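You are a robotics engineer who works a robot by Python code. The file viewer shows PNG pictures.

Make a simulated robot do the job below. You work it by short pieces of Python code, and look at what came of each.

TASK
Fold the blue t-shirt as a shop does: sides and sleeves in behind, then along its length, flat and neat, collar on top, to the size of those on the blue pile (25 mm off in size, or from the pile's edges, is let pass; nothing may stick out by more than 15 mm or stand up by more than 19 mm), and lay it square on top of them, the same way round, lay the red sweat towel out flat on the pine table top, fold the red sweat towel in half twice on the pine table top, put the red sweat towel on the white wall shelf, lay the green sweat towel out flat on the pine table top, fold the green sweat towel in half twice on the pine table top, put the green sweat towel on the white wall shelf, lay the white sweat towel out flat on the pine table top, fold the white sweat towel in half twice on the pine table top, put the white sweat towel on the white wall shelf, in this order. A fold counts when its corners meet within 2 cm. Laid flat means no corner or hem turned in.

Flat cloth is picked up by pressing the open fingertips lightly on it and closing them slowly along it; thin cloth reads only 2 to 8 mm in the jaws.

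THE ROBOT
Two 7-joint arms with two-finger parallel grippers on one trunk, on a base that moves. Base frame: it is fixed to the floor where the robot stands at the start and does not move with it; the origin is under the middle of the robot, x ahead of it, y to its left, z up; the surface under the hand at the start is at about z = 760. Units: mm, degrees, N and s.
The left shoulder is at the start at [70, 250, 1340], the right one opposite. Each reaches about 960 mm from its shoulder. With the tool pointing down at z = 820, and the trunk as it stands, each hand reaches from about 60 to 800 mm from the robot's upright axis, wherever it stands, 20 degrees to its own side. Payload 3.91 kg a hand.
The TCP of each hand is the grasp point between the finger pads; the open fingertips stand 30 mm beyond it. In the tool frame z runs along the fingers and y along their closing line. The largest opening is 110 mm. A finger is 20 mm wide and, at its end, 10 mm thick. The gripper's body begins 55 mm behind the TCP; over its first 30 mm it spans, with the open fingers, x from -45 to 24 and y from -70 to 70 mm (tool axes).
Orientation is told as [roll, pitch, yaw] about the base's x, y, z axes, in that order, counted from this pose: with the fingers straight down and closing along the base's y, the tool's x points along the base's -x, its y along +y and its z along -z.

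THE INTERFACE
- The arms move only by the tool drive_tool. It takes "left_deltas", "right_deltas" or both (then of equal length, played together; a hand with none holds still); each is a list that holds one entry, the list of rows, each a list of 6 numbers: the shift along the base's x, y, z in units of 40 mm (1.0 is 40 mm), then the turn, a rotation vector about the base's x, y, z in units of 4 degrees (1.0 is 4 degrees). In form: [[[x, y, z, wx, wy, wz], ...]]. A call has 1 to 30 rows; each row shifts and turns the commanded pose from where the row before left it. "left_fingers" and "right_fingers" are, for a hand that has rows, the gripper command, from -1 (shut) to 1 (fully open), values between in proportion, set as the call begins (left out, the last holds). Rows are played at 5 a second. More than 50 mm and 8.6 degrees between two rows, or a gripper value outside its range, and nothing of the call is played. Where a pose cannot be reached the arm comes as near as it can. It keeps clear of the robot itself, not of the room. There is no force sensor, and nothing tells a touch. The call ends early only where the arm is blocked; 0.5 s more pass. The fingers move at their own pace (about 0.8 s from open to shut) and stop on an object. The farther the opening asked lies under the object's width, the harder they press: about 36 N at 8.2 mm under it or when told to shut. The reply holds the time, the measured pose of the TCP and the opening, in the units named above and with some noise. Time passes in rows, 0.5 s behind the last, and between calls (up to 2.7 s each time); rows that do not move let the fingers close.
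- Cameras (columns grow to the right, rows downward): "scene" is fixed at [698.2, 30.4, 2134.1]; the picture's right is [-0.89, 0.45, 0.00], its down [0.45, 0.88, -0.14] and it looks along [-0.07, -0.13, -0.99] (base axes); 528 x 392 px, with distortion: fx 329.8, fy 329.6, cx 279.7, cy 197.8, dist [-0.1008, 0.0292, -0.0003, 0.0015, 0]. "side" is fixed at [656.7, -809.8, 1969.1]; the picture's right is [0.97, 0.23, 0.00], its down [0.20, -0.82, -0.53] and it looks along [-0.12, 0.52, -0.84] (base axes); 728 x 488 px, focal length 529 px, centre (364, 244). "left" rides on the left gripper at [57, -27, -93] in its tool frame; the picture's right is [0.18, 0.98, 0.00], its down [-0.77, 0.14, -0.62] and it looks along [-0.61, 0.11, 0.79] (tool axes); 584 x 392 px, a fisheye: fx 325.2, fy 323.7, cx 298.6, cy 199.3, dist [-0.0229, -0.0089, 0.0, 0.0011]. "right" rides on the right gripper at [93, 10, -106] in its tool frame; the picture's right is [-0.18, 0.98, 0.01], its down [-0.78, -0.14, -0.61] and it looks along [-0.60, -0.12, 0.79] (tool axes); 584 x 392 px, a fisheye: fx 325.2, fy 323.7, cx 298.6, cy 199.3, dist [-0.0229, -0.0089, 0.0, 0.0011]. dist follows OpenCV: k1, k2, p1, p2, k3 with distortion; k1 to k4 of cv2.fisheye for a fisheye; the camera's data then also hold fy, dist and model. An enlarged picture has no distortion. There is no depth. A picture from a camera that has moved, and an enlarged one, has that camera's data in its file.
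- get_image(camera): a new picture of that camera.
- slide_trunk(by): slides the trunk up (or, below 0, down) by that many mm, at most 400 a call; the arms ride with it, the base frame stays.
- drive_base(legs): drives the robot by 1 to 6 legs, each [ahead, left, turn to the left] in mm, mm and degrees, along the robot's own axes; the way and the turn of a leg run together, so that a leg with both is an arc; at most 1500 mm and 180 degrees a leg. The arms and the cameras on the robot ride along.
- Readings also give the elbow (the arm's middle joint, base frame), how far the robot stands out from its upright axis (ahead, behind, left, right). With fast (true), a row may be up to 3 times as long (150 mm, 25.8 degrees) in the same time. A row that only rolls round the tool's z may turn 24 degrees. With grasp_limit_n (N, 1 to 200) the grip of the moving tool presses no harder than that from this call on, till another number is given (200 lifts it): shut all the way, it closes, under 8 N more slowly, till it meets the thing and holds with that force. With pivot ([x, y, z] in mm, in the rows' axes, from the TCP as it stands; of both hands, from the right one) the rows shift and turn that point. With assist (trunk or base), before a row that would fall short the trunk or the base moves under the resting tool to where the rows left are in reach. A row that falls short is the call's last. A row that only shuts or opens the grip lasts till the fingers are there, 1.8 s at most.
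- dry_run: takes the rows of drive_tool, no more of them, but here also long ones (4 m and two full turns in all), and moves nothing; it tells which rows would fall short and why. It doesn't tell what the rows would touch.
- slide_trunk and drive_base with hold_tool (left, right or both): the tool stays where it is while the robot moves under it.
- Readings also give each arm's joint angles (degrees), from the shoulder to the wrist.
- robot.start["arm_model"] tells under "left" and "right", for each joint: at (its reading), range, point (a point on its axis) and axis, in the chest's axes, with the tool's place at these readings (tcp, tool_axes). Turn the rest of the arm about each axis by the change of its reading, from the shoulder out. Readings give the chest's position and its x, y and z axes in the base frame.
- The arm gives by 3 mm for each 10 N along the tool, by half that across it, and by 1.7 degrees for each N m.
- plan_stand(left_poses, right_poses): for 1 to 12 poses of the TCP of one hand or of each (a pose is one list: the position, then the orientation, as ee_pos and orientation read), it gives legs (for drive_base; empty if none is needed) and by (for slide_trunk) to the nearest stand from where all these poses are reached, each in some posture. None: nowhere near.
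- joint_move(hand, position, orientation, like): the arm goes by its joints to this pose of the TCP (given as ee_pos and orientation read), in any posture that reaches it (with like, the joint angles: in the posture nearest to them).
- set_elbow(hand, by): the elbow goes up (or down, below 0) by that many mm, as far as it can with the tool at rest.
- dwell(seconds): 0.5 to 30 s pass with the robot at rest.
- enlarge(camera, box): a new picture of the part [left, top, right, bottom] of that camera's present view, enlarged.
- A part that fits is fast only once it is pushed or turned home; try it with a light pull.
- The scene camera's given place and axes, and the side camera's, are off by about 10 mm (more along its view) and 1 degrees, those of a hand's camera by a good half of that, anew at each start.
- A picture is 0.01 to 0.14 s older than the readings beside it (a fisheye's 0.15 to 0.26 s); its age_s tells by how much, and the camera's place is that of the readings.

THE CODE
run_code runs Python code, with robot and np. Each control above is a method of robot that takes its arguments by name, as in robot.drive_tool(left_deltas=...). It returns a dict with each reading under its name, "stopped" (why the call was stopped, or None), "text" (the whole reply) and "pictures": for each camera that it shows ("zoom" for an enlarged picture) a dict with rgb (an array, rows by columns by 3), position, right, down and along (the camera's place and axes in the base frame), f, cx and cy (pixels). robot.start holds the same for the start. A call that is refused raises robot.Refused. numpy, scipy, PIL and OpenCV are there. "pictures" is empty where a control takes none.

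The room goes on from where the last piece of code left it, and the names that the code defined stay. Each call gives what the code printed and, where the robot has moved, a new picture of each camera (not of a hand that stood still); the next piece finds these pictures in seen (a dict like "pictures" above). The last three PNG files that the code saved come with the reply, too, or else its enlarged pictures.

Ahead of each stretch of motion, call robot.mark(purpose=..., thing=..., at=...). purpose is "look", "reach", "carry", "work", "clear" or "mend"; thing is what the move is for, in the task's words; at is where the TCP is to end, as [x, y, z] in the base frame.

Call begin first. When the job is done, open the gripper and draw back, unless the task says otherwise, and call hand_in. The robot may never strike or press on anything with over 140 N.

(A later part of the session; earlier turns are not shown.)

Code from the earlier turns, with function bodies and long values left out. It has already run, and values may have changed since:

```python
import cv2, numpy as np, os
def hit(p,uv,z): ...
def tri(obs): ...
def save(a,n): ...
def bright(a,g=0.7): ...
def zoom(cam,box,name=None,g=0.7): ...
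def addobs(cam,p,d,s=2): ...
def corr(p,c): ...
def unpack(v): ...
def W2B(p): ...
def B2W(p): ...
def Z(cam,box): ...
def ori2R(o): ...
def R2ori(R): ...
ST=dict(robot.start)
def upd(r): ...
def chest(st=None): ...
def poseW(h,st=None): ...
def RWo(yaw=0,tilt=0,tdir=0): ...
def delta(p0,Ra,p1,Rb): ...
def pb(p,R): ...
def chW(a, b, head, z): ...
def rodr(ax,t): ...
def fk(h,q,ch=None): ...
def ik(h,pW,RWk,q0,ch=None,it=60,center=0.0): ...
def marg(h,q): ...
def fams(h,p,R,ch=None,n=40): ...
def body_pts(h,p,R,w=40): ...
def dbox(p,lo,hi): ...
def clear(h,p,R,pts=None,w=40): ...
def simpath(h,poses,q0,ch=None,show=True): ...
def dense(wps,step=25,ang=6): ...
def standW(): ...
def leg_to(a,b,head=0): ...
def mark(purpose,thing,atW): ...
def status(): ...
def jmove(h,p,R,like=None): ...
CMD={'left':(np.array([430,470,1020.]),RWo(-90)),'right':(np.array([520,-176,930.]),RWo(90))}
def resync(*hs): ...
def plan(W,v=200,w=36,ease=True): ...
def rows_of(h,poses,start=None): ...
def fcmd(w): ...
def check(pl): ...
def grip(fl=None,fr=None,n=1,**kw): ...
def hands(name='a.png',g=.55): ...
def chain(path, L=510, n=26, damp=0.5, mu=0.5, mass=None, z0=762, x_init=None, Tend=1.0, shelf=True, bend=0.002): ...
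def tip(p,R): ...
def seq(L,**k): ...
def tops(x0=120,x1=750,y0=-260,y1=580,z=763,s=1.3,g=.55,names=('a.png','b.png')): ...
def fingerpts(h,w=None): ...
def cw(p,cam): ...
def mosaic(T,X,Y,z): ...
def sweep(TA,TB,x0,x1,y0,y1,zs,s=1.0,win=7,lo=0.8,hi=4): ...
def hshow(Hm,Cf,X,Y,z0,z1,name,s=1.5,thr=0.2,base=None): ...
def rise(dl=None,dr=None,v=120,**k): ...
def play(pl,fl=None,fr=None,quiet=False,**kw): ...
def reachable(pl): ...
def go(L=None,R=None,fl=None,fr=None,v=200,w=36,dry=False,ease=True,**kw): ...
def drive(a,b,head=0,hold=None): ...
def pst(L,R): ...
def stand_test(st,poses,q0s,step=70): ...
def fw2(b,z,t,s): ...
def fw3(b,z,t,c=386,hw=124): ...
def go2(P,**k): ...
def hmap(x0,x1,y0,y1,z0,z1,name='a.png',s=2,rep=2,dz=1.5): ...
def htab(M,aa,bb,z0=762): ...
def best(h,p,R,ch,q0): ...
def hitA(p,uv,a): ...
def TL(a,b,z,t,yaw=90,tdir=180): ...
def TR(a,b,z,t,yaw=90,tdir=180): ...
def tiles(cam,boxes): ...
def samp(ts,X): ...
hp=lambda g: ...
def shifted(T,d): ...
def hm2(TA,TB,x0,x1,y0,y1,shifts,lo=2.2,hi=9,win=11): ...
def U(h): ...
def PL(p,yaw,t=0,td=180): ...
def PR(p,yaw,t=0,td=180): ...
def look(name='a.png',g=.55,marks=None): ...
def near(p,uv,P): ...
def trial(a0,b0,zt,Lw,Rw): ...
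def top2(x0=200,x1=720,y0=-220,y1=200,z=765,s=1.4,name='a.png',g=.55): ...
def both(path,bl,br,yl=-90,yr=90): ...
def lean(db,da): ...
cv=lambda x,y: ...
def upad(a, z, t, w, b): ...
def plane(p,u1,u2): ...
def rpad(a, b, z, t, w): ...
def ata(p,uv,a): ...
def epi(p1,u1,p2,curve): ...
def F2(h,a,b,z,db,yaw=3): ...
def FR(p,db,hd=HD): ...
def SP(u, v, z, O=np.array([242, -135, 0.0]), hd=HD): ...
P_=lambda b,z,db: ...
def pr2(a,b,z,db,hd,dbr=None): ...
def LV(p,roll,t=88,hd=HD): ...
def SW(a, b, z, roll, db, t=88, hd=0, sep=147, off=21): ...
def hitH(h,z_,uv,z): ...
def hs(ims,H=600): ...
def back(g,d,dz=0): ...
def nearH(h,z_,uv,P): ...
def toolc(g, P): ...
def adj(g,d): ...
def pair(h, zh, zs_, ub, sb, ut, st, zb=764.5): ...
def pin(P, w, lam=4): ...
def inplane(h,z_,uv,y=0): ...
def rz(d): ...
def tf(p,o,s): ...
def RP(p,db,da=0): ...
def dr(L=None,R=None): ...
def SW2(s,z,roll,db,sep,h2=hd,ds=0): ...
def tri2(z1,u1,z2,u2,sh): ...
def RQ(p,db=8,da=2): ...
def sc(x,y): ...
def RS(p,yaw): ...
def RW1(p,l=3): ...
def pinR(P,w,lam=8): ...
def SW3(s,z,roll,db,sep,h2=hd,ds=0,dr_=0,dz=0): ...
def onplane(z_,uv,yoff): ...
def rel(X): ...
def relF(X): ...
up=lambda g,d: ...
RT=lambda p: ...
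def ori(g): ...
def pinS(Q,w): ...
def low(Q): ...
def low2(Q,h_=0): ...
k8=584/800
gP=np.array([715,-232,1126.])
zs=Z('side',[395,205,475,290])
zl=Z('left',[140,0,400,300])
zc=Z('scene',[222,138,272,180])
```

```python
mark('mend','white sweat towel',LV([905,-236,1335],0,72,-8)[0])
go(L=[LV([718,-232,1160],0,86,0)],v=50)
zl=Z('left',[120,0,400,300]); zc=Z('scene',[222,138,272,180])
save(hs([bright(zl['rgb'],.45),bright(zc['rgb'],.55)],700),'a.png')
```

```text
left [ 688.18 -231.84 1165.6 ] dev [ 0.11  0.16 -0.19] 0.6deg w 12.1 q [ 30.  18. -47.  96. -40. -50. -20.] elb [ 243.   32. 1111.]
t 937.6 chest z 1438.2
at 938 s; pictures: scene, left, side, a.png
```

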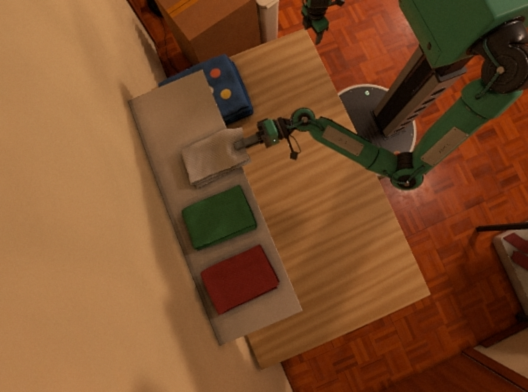

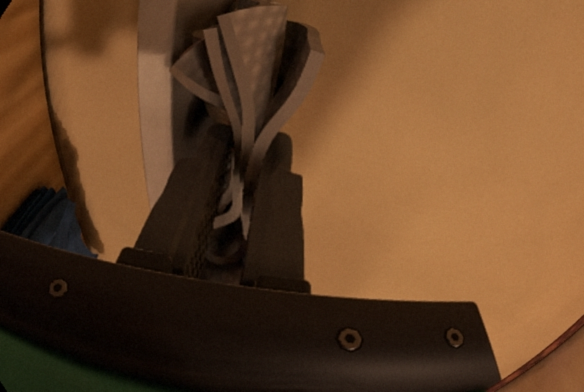

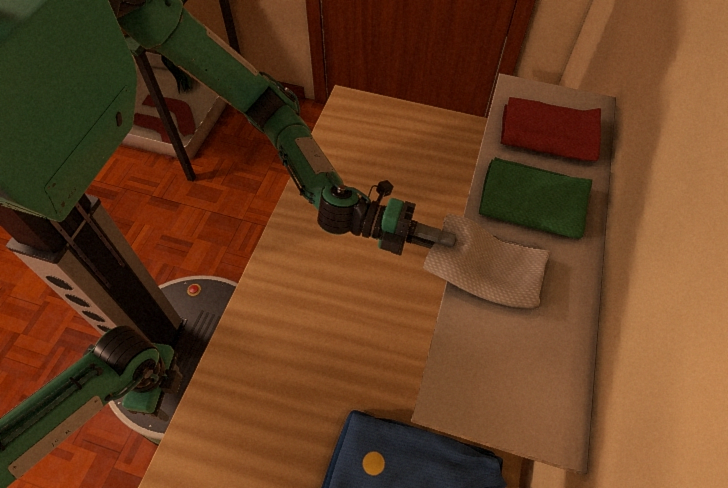

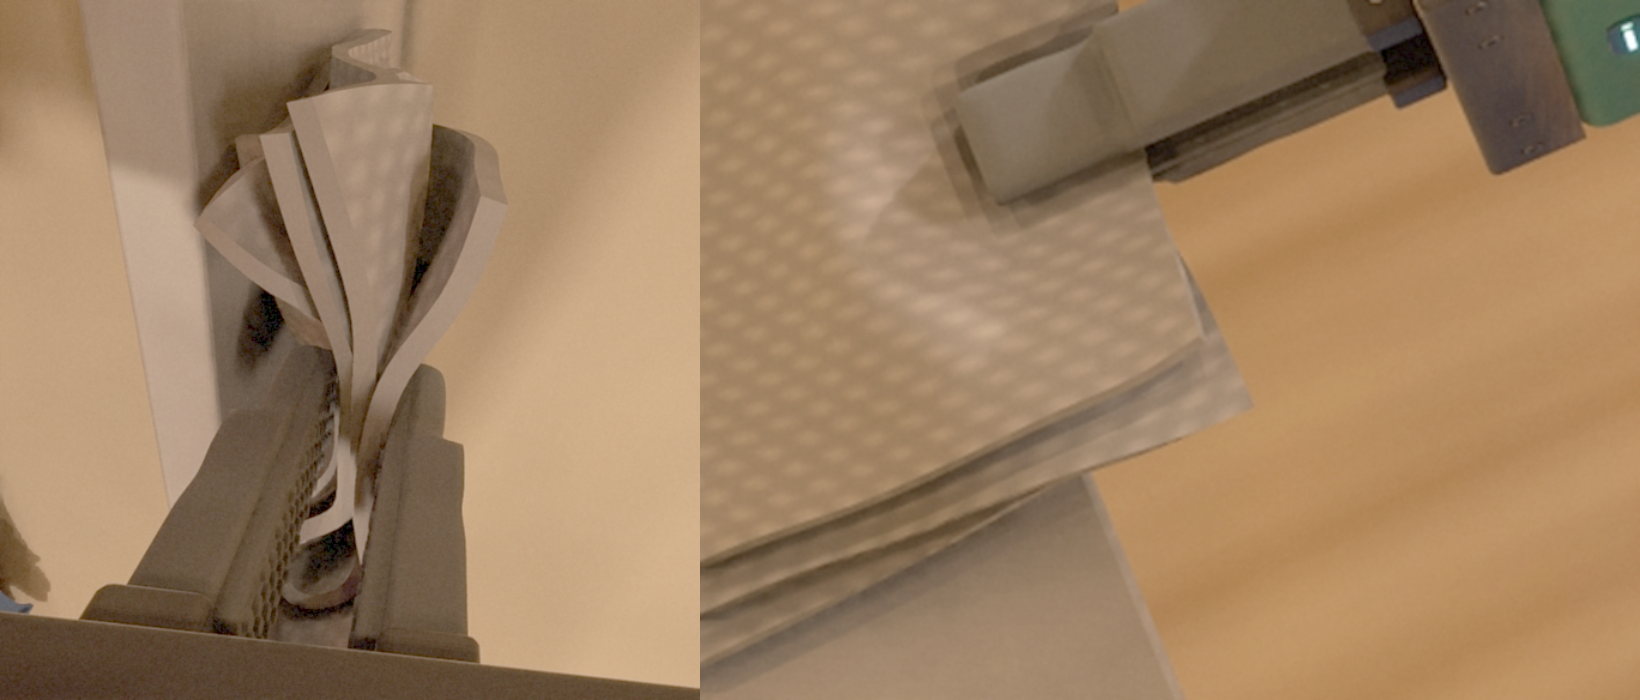

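```python
za=Z('left',[165,30,285,150]); zb=Z('left',[185,130,305,290])
save(hs([bright(za['rgb'],.36),bright(zb['rgb'],.33)],850),'a.png')
```

```text
at 938 s; pictures: a.png
```

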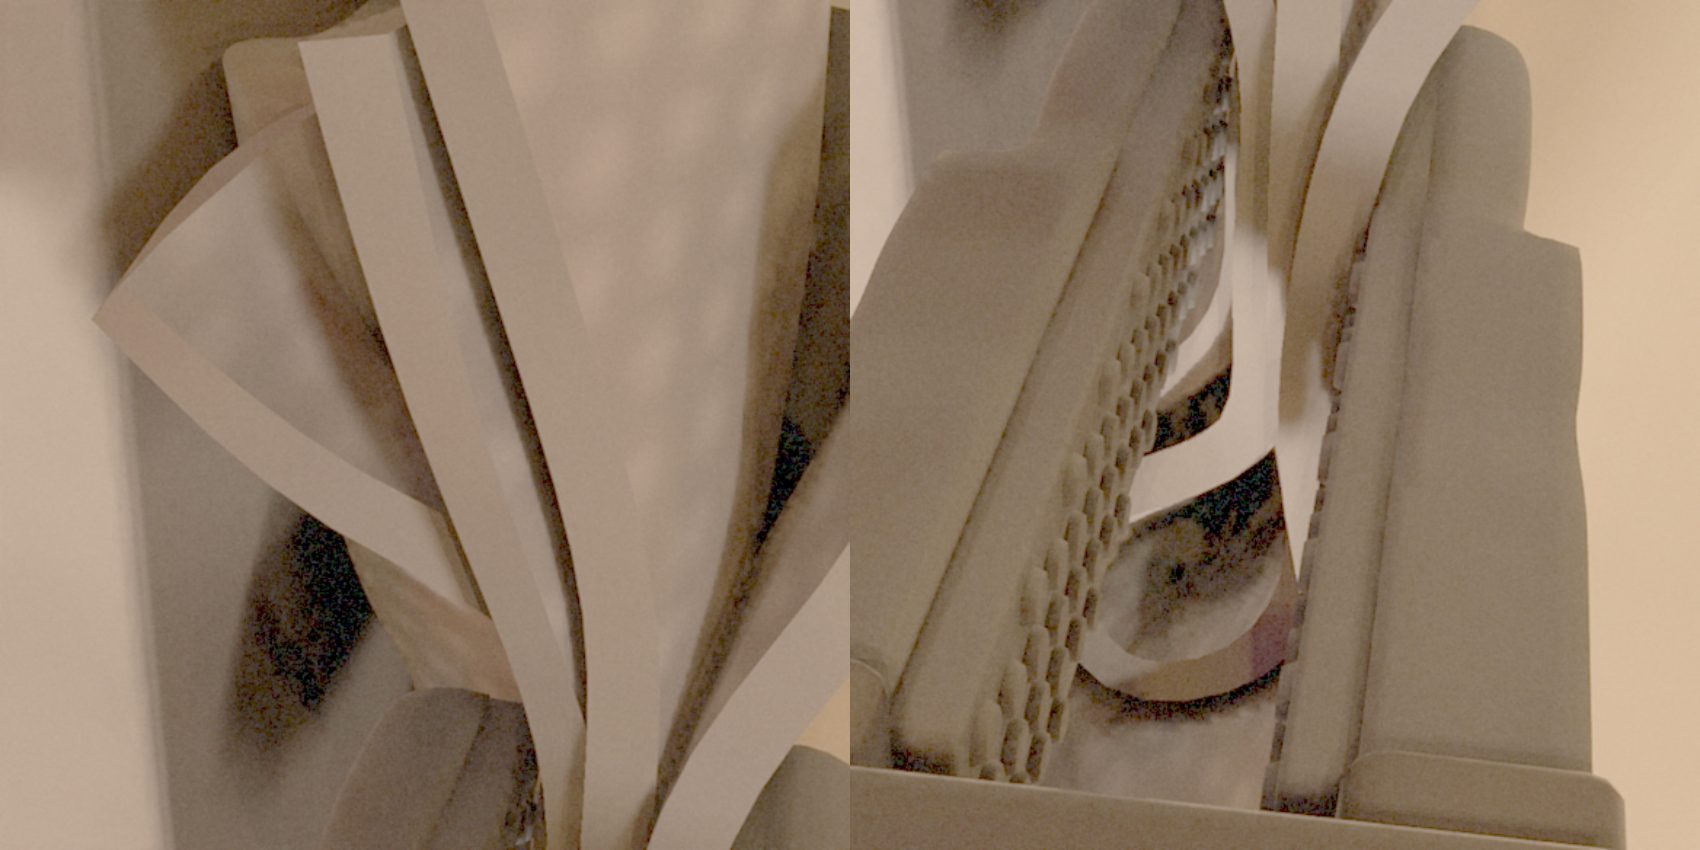

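```python
Lw=[LV([735,-232,1215],0,82,0),LV([780,-233,1278],0,76,0),LV([825,-235,1325],0,72,-2),LV([845,-236,1365],0,70,-4)]
print(dr(Lw))
mark('mend','white sweat towel',Lw[-1][0])
go(L=Lw,v=110)
g=poseW('left'); P=g[0]+30*g[1][:,2]
zl=Z('left',[0,0,450,330]); zs=Z('side',[470,120,650,330]); zc=Z('scene',[140,100,250,210])
save(hs([bright(zl['rgb'],.45),bright(zs['rgb'],.6)],700),'a.png'); save(hs([bright(zc['rgb'],.6)],700),'b.png')
```

```text
(8, 'every row is in reach')
left [ 817.68 -235.21 1379.4 ] dev [ 0.81 -1.17  0.44] 0.2deg w 12.1 q [ 62.  12. -42.  81.   7. -64. -51.] elb [ 393.   -3. 1268.]
t 940.8 chest z 1438.4
at 941 s; pictures: scene, left, side, a.png, b.png
```

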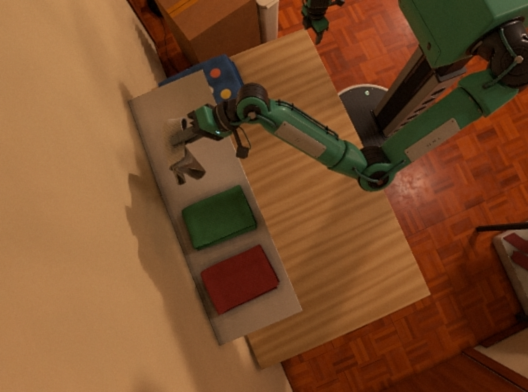

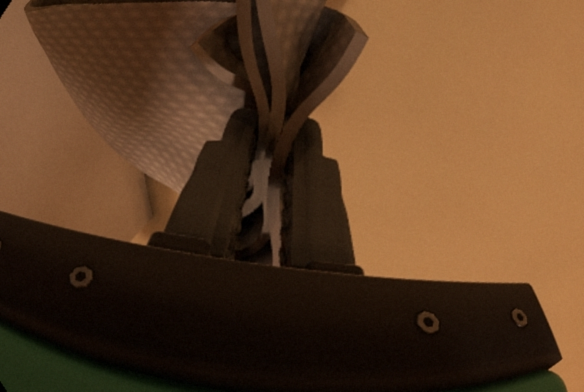

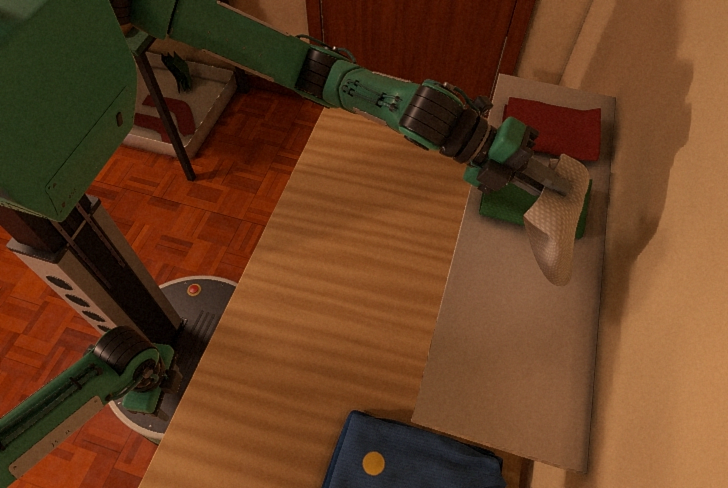

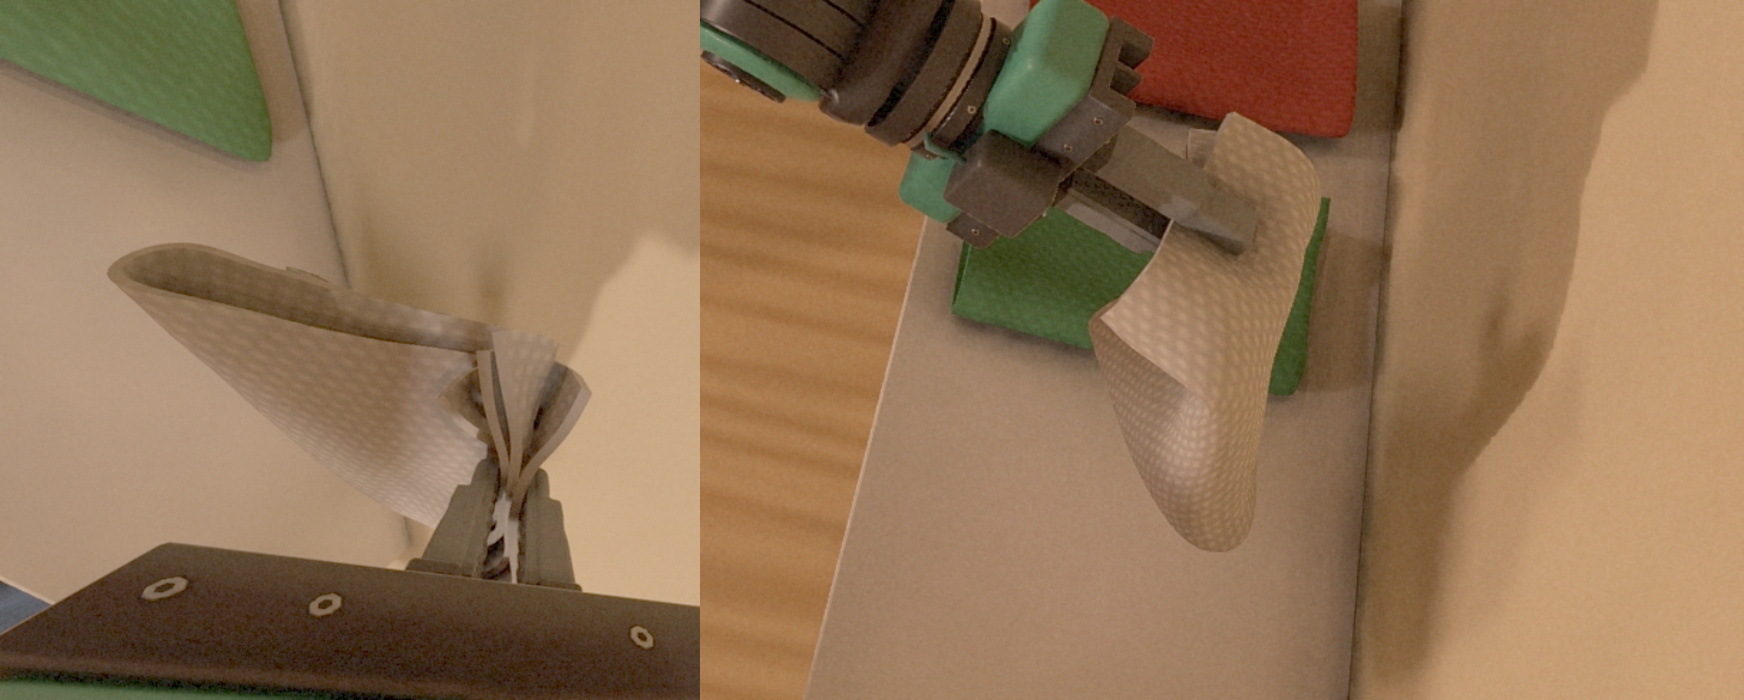

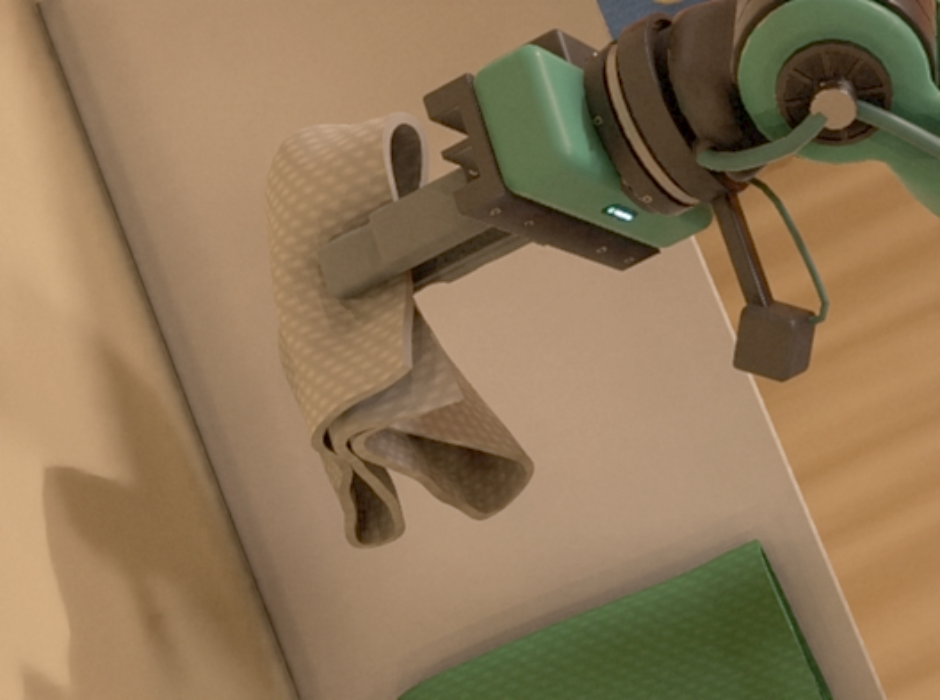

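```python
k7=584/700; kc7=393/700; ks7=488/700
print(P)
for n,uh_,us_ in(('L1 bend',(109,272),(533,470)),('L2 bend',(180,244),(485,518)),('upper end',(290,268),(385,545)),('C3',(495,331),(462,398)),('C4',(588,395),(411,368))):
    X,e=tri2(zc,np.array(us_)*kc7,zl,np.array(uh_)*k7,np.array([0,-2,0.])); print(n,X,e,X-P+[0,0,3.7])
zl2=Z('left',[0,0,260,130]); zl3=Z('left',[180,0,380,130])
save(hs([bright(zl2['rgb'],.42),bright(zl3['rgb'],.42)],800),'a.png')
```

```text
[ 845.85 -237.12 1369.24]
L1 bend [ 833.55 -192.9  1166.63] [4.8 2.3] [ -12.3    44.21 -198.9 ]
L2 bend [ 863.02 -178.83 1170.12] [4.5 2.5] [  17.18   58.29 -195.41]
upper end [ 910.15 -181.53 1177.59] [5.2 4.2] [  64.3    55.59 -187.95]
C3 [ 824.37 -176.93 1363.61] [-0.6 -1. ] [-21.47  60.19  -1.93]
C4 [ 832.92 -186.66 1392.5 ] [-0.9 -3.2] [-12.93  50.46  26.97]
at 943 s; pictures: a.png
```

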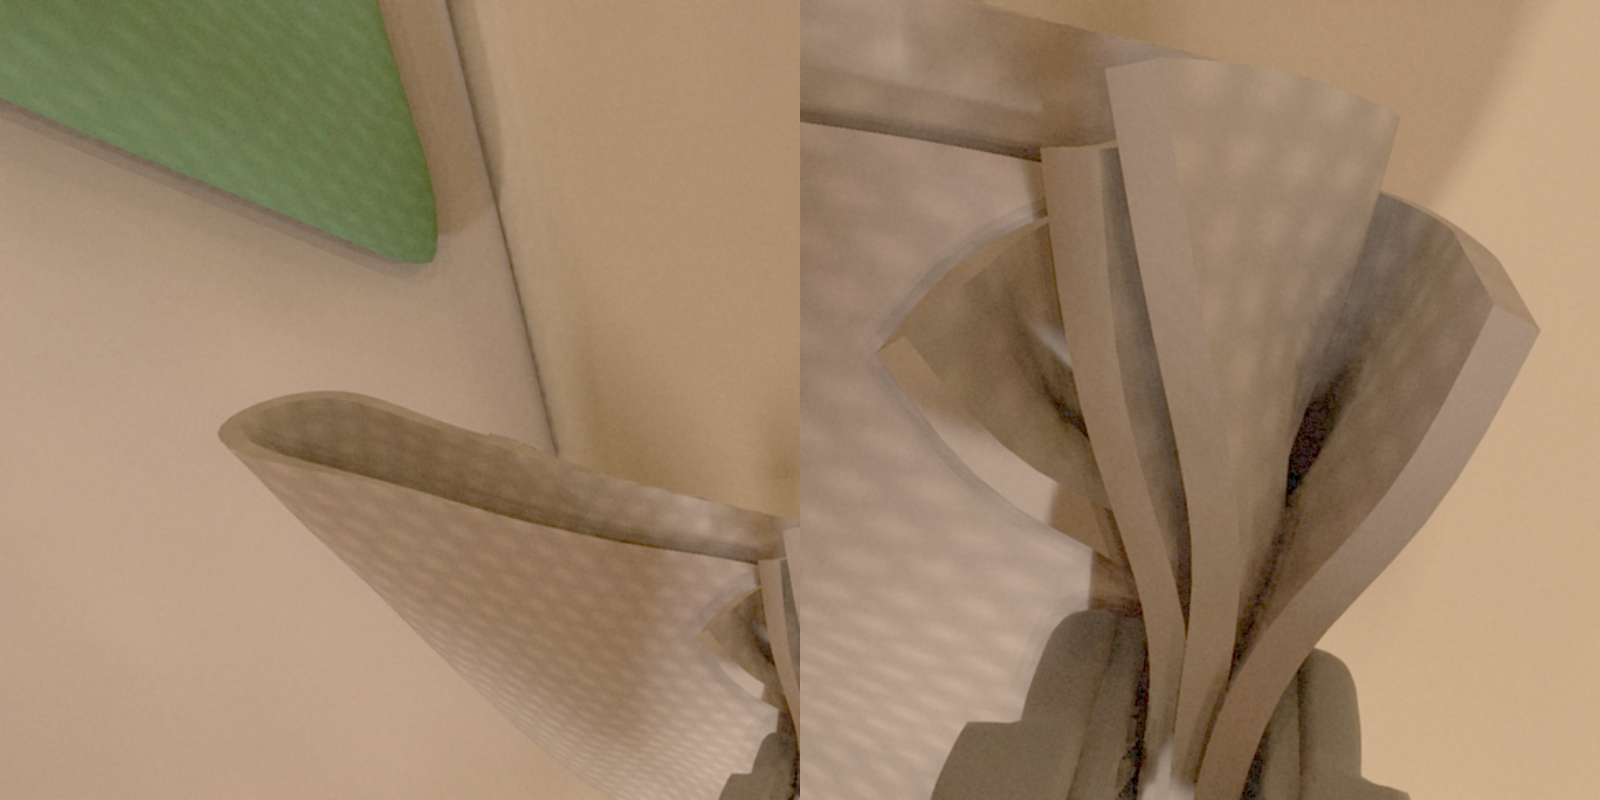

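```python
bT=-240
L0=[LV([720,-236,1362],0,66,-2),LV([600,-236,1330],5,56,0),LV([520,-238,1210],25,36,0)]
print(dr(L0))
L1=[LV([480,bT,1080],95,24,0),LV([470,bT,1020],140,34,3),LV([475,bT,985],168,55,8),LV([475,bT,958],180,66,10)]
L2=[LV([420,bT,940],180,68,9),LV([365,bT,912],180,70,7),LV([318,bT,870],180,73,4),LV([283,bT,822],180,76,1),LV([264,bT,786],180,78,0)]
q0=ST['left_joint angles']
for zt in(1438,1378):
    ch=chW(-33.7,-324.7,0,zt); o=simpath('left',dense([CMD['left']]+L0+L1+L2),q0,ch,show=False); Q=np.array([x[0] for x in o])
    print(zt,'err %.0f marg %.0f'%(max(x[1] for x in o),min(x[2] for x in o)),np.min([x[4] for x in o],0).round(),Q.min(0).round(),Q.max(0).round())
print(dr(L0+L1+L2))
print([ (j['range']) for j in robot.start['arm_model']['left']['joints']] if 'joints' in robot.start['arm_model']['left'] else robot.start['arm_model']['left'].keys())
```

```text
(11, 'every row is in reach')
1438 err 0 marg 12 [204. 136.  13.] [  -5.   14. -114.   77.  -86. -101. -160.] [ 94.  34. -47. 124.  50. -62. -10.]
1378 err 0 marg 7 [204. 136.  13.] [  -3.   13. -118.   77.  -82. -108. -165.] [104.  34. -46. 125.  60. -66.  -9.]
(19, 'every row is in reach')
dict_keys(['at', 'range', 'point', 'axis', 'slides', 'tcp', 'tool_axes'])
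at 943 s; pictures: scene, side
```

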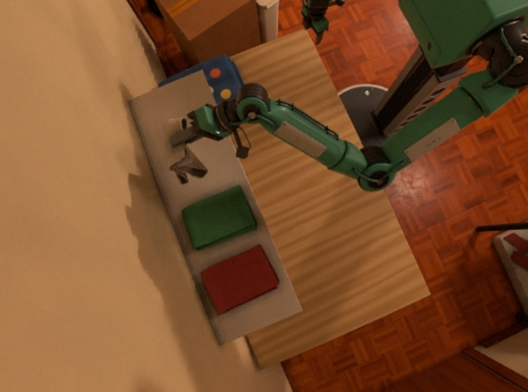

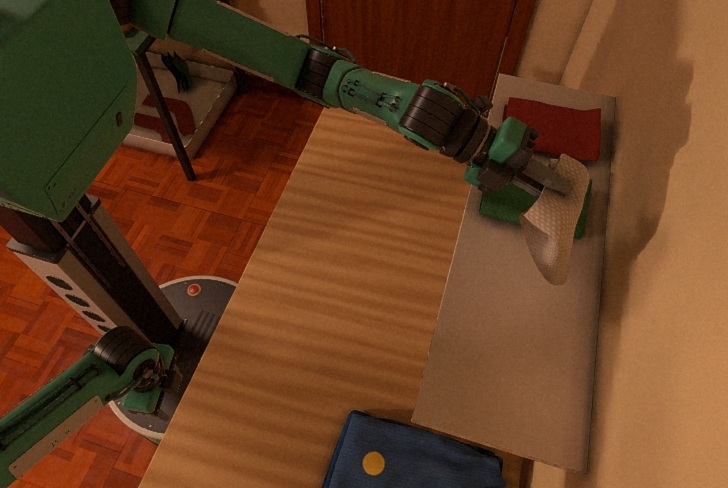

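```python
import inspect
status()
print(L0,L1,L2)
```

```text
left [ 817.68 -235.21 1379.4 ] ori [ 70.2    0.1  -93.92] w 12.1 q [ 62.2  12.3 -41.8  80.6   7.  -63.9 -51.1] elb [ 393.16   -3.09 1268.  ]
right [ 279.04 -596.7   998.9 ] ori [0.2  0.   9.78] w 66.0 q [ 36.3  65.2 -81.8 133.2  45.2 -76.3  62.2] elb [ 150.55 -930.2  1291.  ]
stand [ -33.68 -324.53   -0.12] chest z 1438.4 t 940.8 stopped None
[(array([ 692.61, -235.04, 1377.9 ]), array([[ 0.03,  0.41,  0.91],
       [ 1.  , -0.01, -0.03],
       [-0.  ,  0.91, -0.41]])), (array([ 575.13, -236.  , 1350.48]), array([[ 0.05,  0.56,  0.83],
       [ 1.  , -0.09, -0.  ],
       [ 0.07,  0.83, -0.56]])), (array([ 502.37, -238.  , 1237.97]), array([[ 0.34,  0.73,  0.59],
       [ 0.91, -0.42, -0.  ],
       [ 0.25,  0.53, -0.81]]))] [(array([ 467.8 , -240.  , 1111.11]), array([[ 0.91, -0.08,  0.41],
       [-0.09, -1.  , -0.  ],
       [ 0.41, -0.04, -0.91]])), (array([ 453.25, -240.88, 1048.57]), array([[ 0.57, -0.6 ,  0.56],
       [-0.74, -0.68,  0.03],
       [ 0.36, -0.43, -0.83]])), (array([ 450.66, -243.42, 1005.91]), array([[ 0.25, -0.53,  0.81],
       [-0.95, -0.28,  0.11],
       [ 0.17, -0.8 , -0.57]])), (array([ 448.01, -244.76,  973.9 ]), array([[ 0.17, -0.4 ,  0.9 ],
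       [-0.98, -0.07,  0.16],
       [-0.  , -0.91, -0.41]]))] [(array([ 392.53, -244.35,  954.94]), array([[ 0.16, -0.37,  0.92],
       [-0.99, -0.06,  0.15],
       [ 0.  , -0.93, -0.37]])), (array([ 337.02, -243.44,  925.96]), array([[ 0.12, -0.34,  0.93],
       [-0.99, -0.04,  0.11],
       [-0.  , -0.94, -0.34]])), (array([ 289.38, -242.  ,  882.47]), array([[ 0.07, -0.29,  0.95],
       [-1.  , -0.02,  0.07],
       [ 0.  , -0.96, -0.29]])), (array([ 253.9 , -240.51,  832.96]), array([[ 0.02, -0.24,  0.97],
       [-1.  , -0.  ,  0.02],
       [-0.  , -0.97, -0.24]])), (array([ 234.66, -240.  ,  795.94]), array([[-0.  , -0.21,  0.98],
       [-1.  , -0.  , -0.  ],
       [ 0.  , -0.98, -0.21]]))]
at 943 s; pictures: none, as the robot has not moved
```

```python
s1=Z('side',[0,0,728,488]); s2=Z('scene',[0,0,528,392]); zl=Z('left',[0,0,584,392])
save(hs([bright(s1['rgb'],.8),bright(s2['rgb'],.8)],600),'a.png')
save(bright(zl['rgb'],.8),'b.png')
```

```text
at 943 s; pictures: a.png, b.png
```

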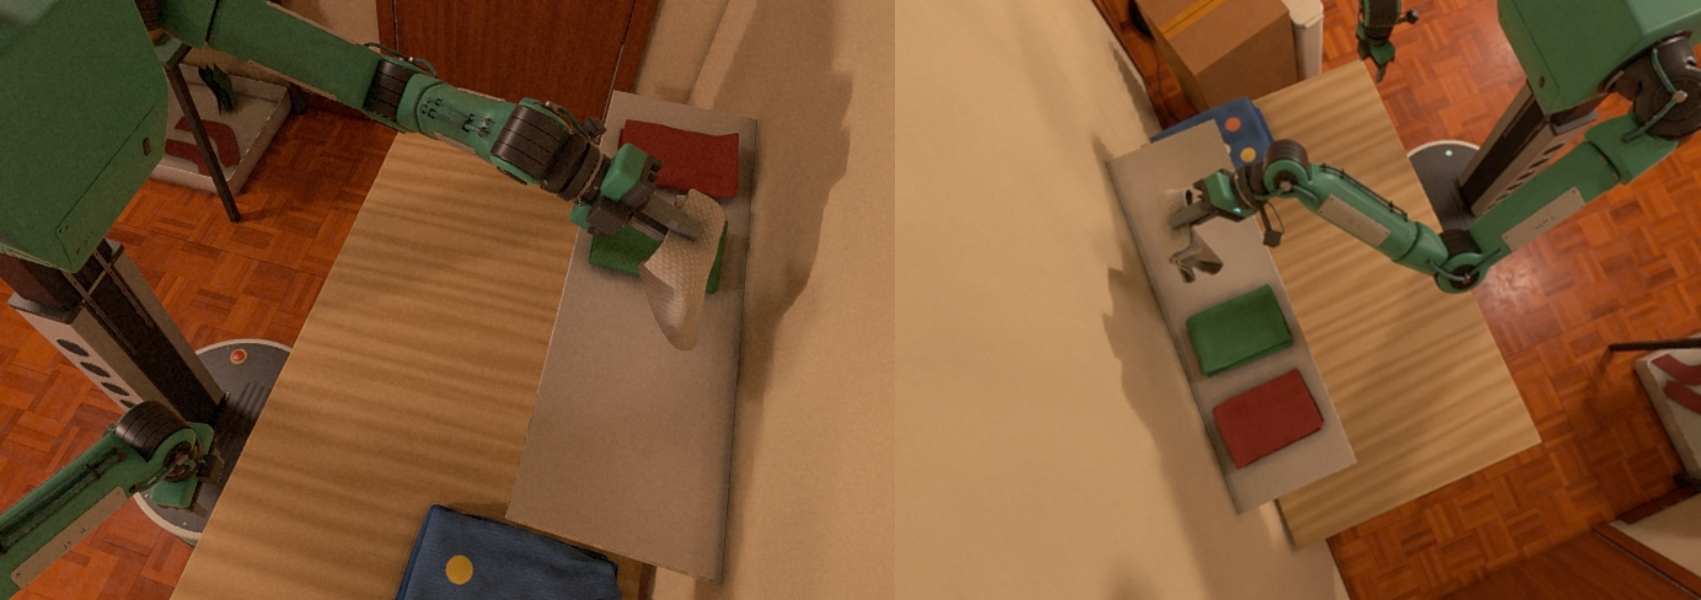

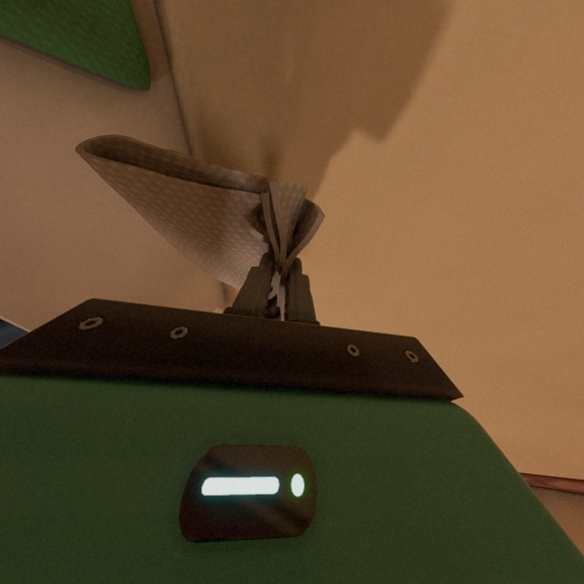

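```python
mark('mend','white sweat towel',L1[-1][0])
go(L=L0+L1,v=200,w=40)
s1=Z('side',[200,120,560,440]); s2=Z('scene',[180,40,420,260]); zl=Z('left',[0,0,584,392])
save(hs([bright(s1['rgb'],.7),bright(s2['rgb'],.7)],700),'a.png')
save(bright(zl['rgb'],.7),'b.png')
```

```text
left [ 447.71 -244.82  974.3 ] dev [-0.3  -0.06  0.4 ] 0.5deg w 11.8 q [  55.   21. -118.  106.  -15. -101. -149.] elb [ 343.   53. 1213.]
t 950.8 chest z 1438.0
at 951 s; pictures: scene, left, side, a.png, b.png
```

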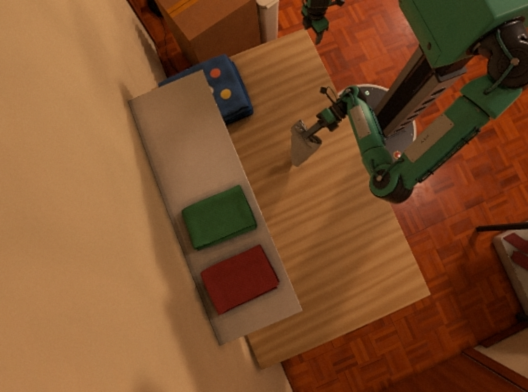

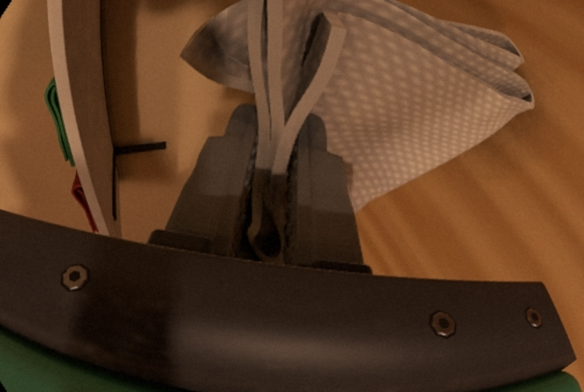

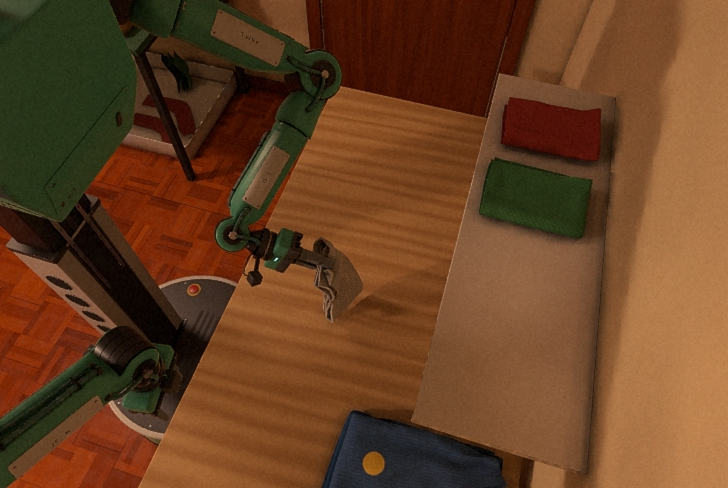

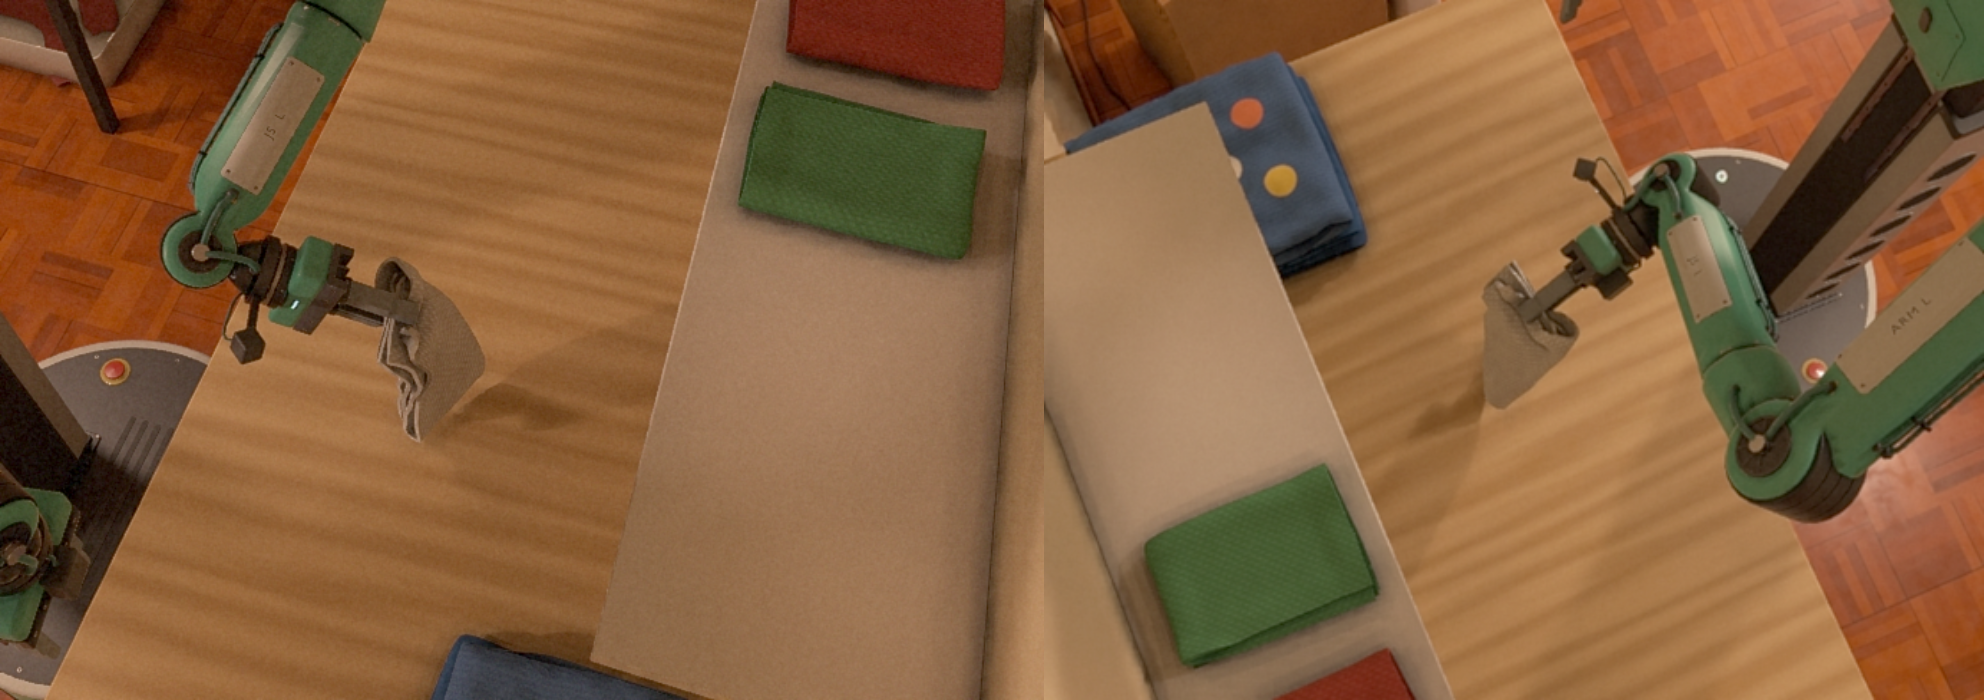

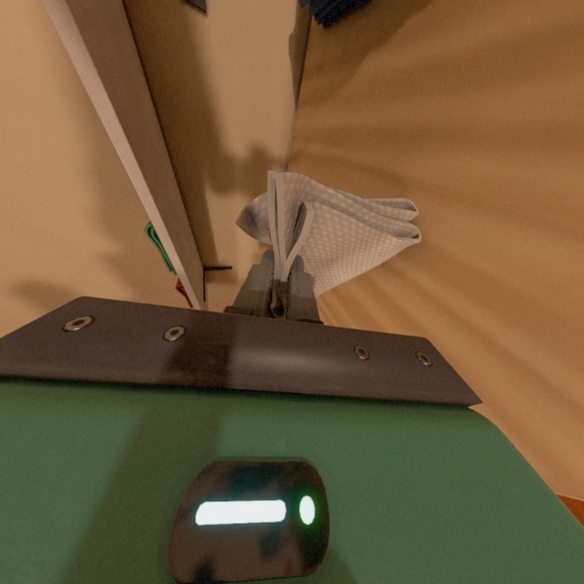

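```python
s1=Z('side',[280,220,400,340]); s2=Z('scene',[265,100,345,185]); zl=Z('left',[200,130,450,330])
save(hs([bright(s1['rgb'],.6),bright(s2['rgb'],.6)],800),'a.png')
save(bright(zl['rgb'],.6),'b.png'); print(s1['rgb'].shape,s2['rgb'].shape,zl['rgb'].shape)
```

```text
(488, 728, 3) (393, 528, 3) (584, 584, 3)
at 951 s; pictures: b.png
```

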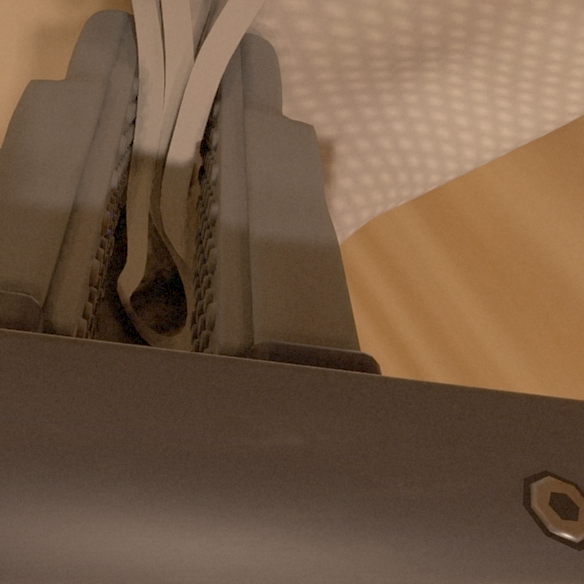

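```python
zl2=Z('left',[150,0,584,300])
save(bright(s1['rgb'],.6),'a.png'); save(bright(s2['rgb'],.6),'c.png'); save(bright(zl2['rgb'],.6),'b.png')
```

```text
at 951 s; pictures: a.png, c.png, b.png
```

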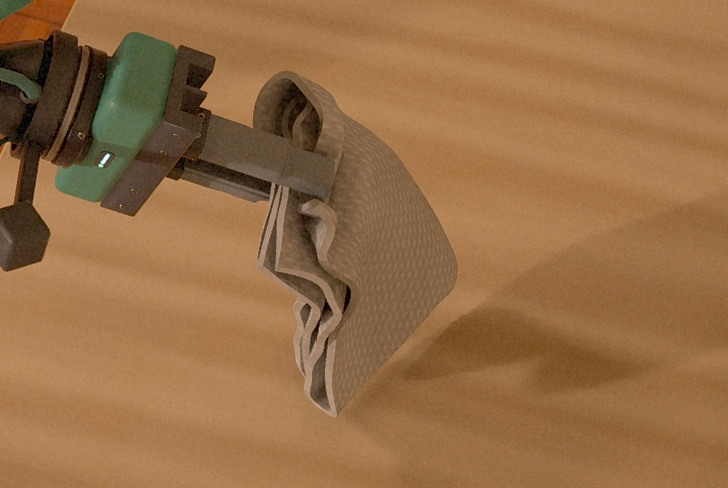

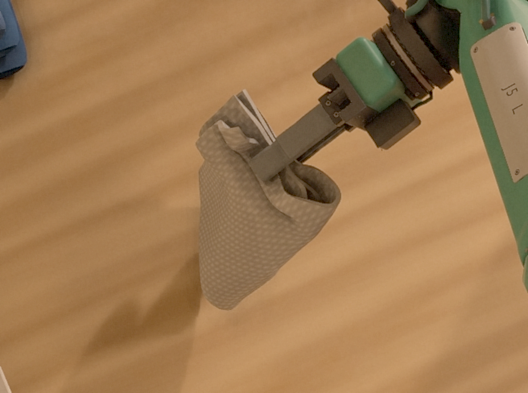

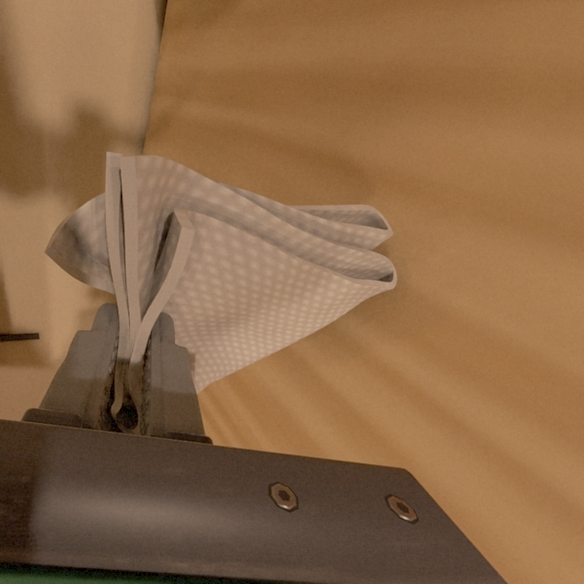

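```python
print(tri([(s1,(335,413)),(zl2,(395,277))]))
print(tri([(s1,(452,280)),(s2,(222,308))]))
print(tri([(s1,(260,263)),(s2,(243,92)),(zl2,(113,154))]))
print(tri([(s1,(305,207)),(s2,(222,124))]))
s3=Z('side',[310,238,350,290]); s4=Z('scene',[290,117,322,143])
save(hs([bright(s3['rgb'],.6),bright(s4['rgb'],.6)],700),'a.png')
```

```text
(array([ 483.06, -272.02,  747.6 ]), [array([ 2.1, -2.8]), array([ 3.7, -1.8])])
(array([ 525.12, -182.02,  780.75]), [array([-5.9, -1.9]), array([-3.8,  1.8])])
(array([ 462.52, -300.28,  980.35]), [array([1.2, 0.9]), array([-0.6, -2.6]), array([ 1. , 12.2])])
(array([ 485.85, -273.85, 1003.21]), [array([13.4,  4.2]), array([ 8.1, -4.5])])
at 951 s; pictures: a.png
```

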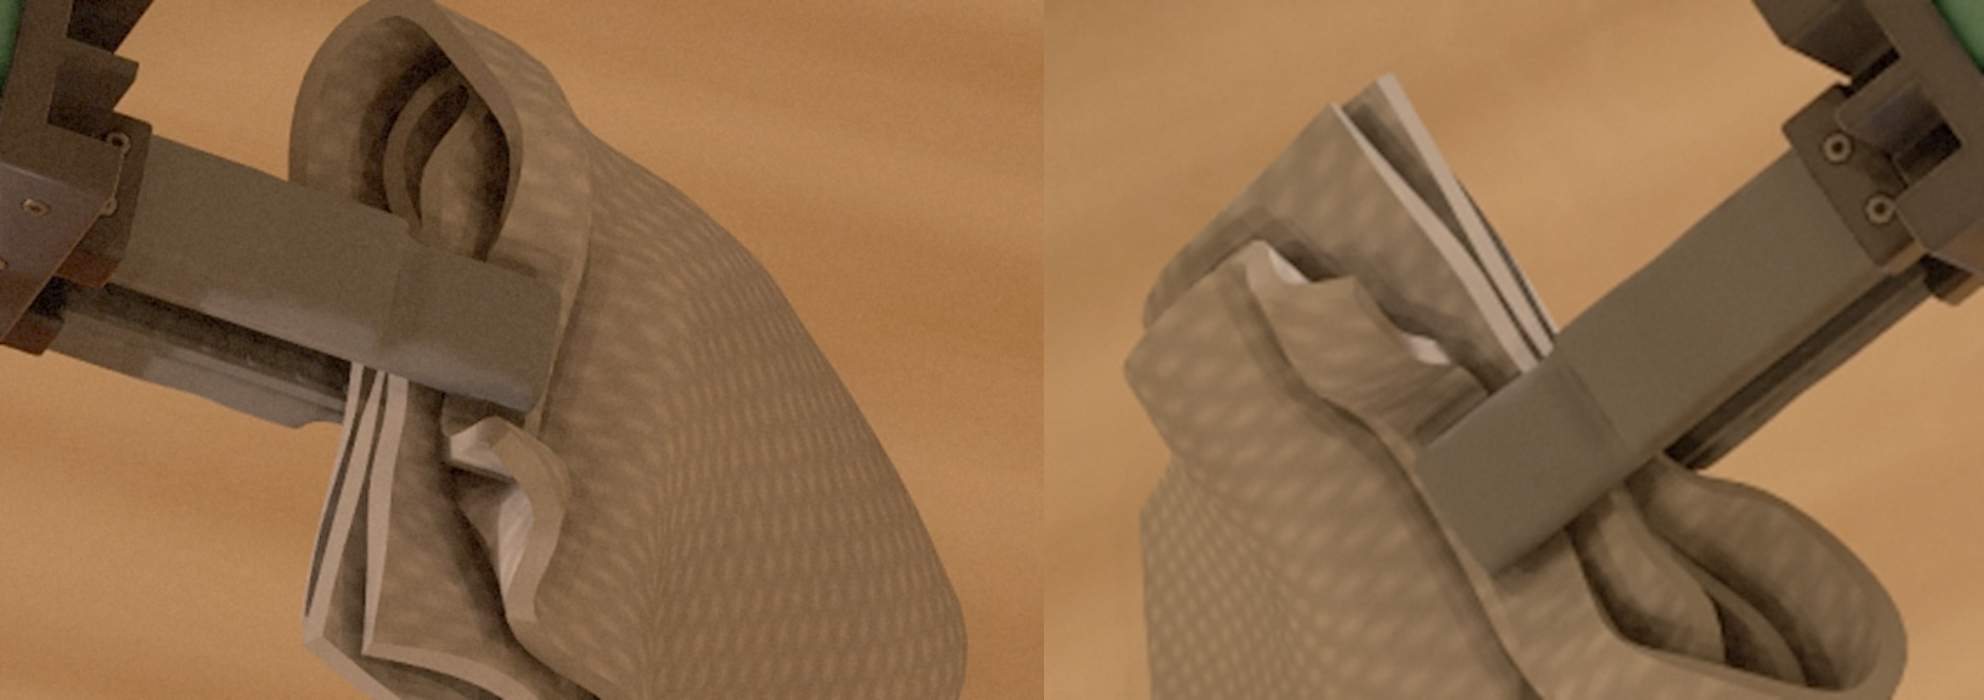

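```python
mark('mend','white sweat towel',L2[-1][0])
go(L=L2,v=110,w=25)
s1=Z('side',[200,240,360,380]); s2=Z('scene',[270,70,380,170]); zl=Z('left',[150,0,584,300])
save(hs([bright(s1['rgb'],.6),bright(s2['rgb'],.6)],650),'a.png'); save(bright(zl['rgb'],.6),'b.png')
```

```text
left [ 235.29 -240.91  796.  ] dev [ 0.64 -0.91  0.06] 0.4deg w 11.8 q [  18.   18. -118.   78.  -58.  -99. -140.] elb [ 147.   32. 1068.]
t 955.2 chest z 1438.0
at 955 s; pictures: scene, left, side, a.png, b.png
```

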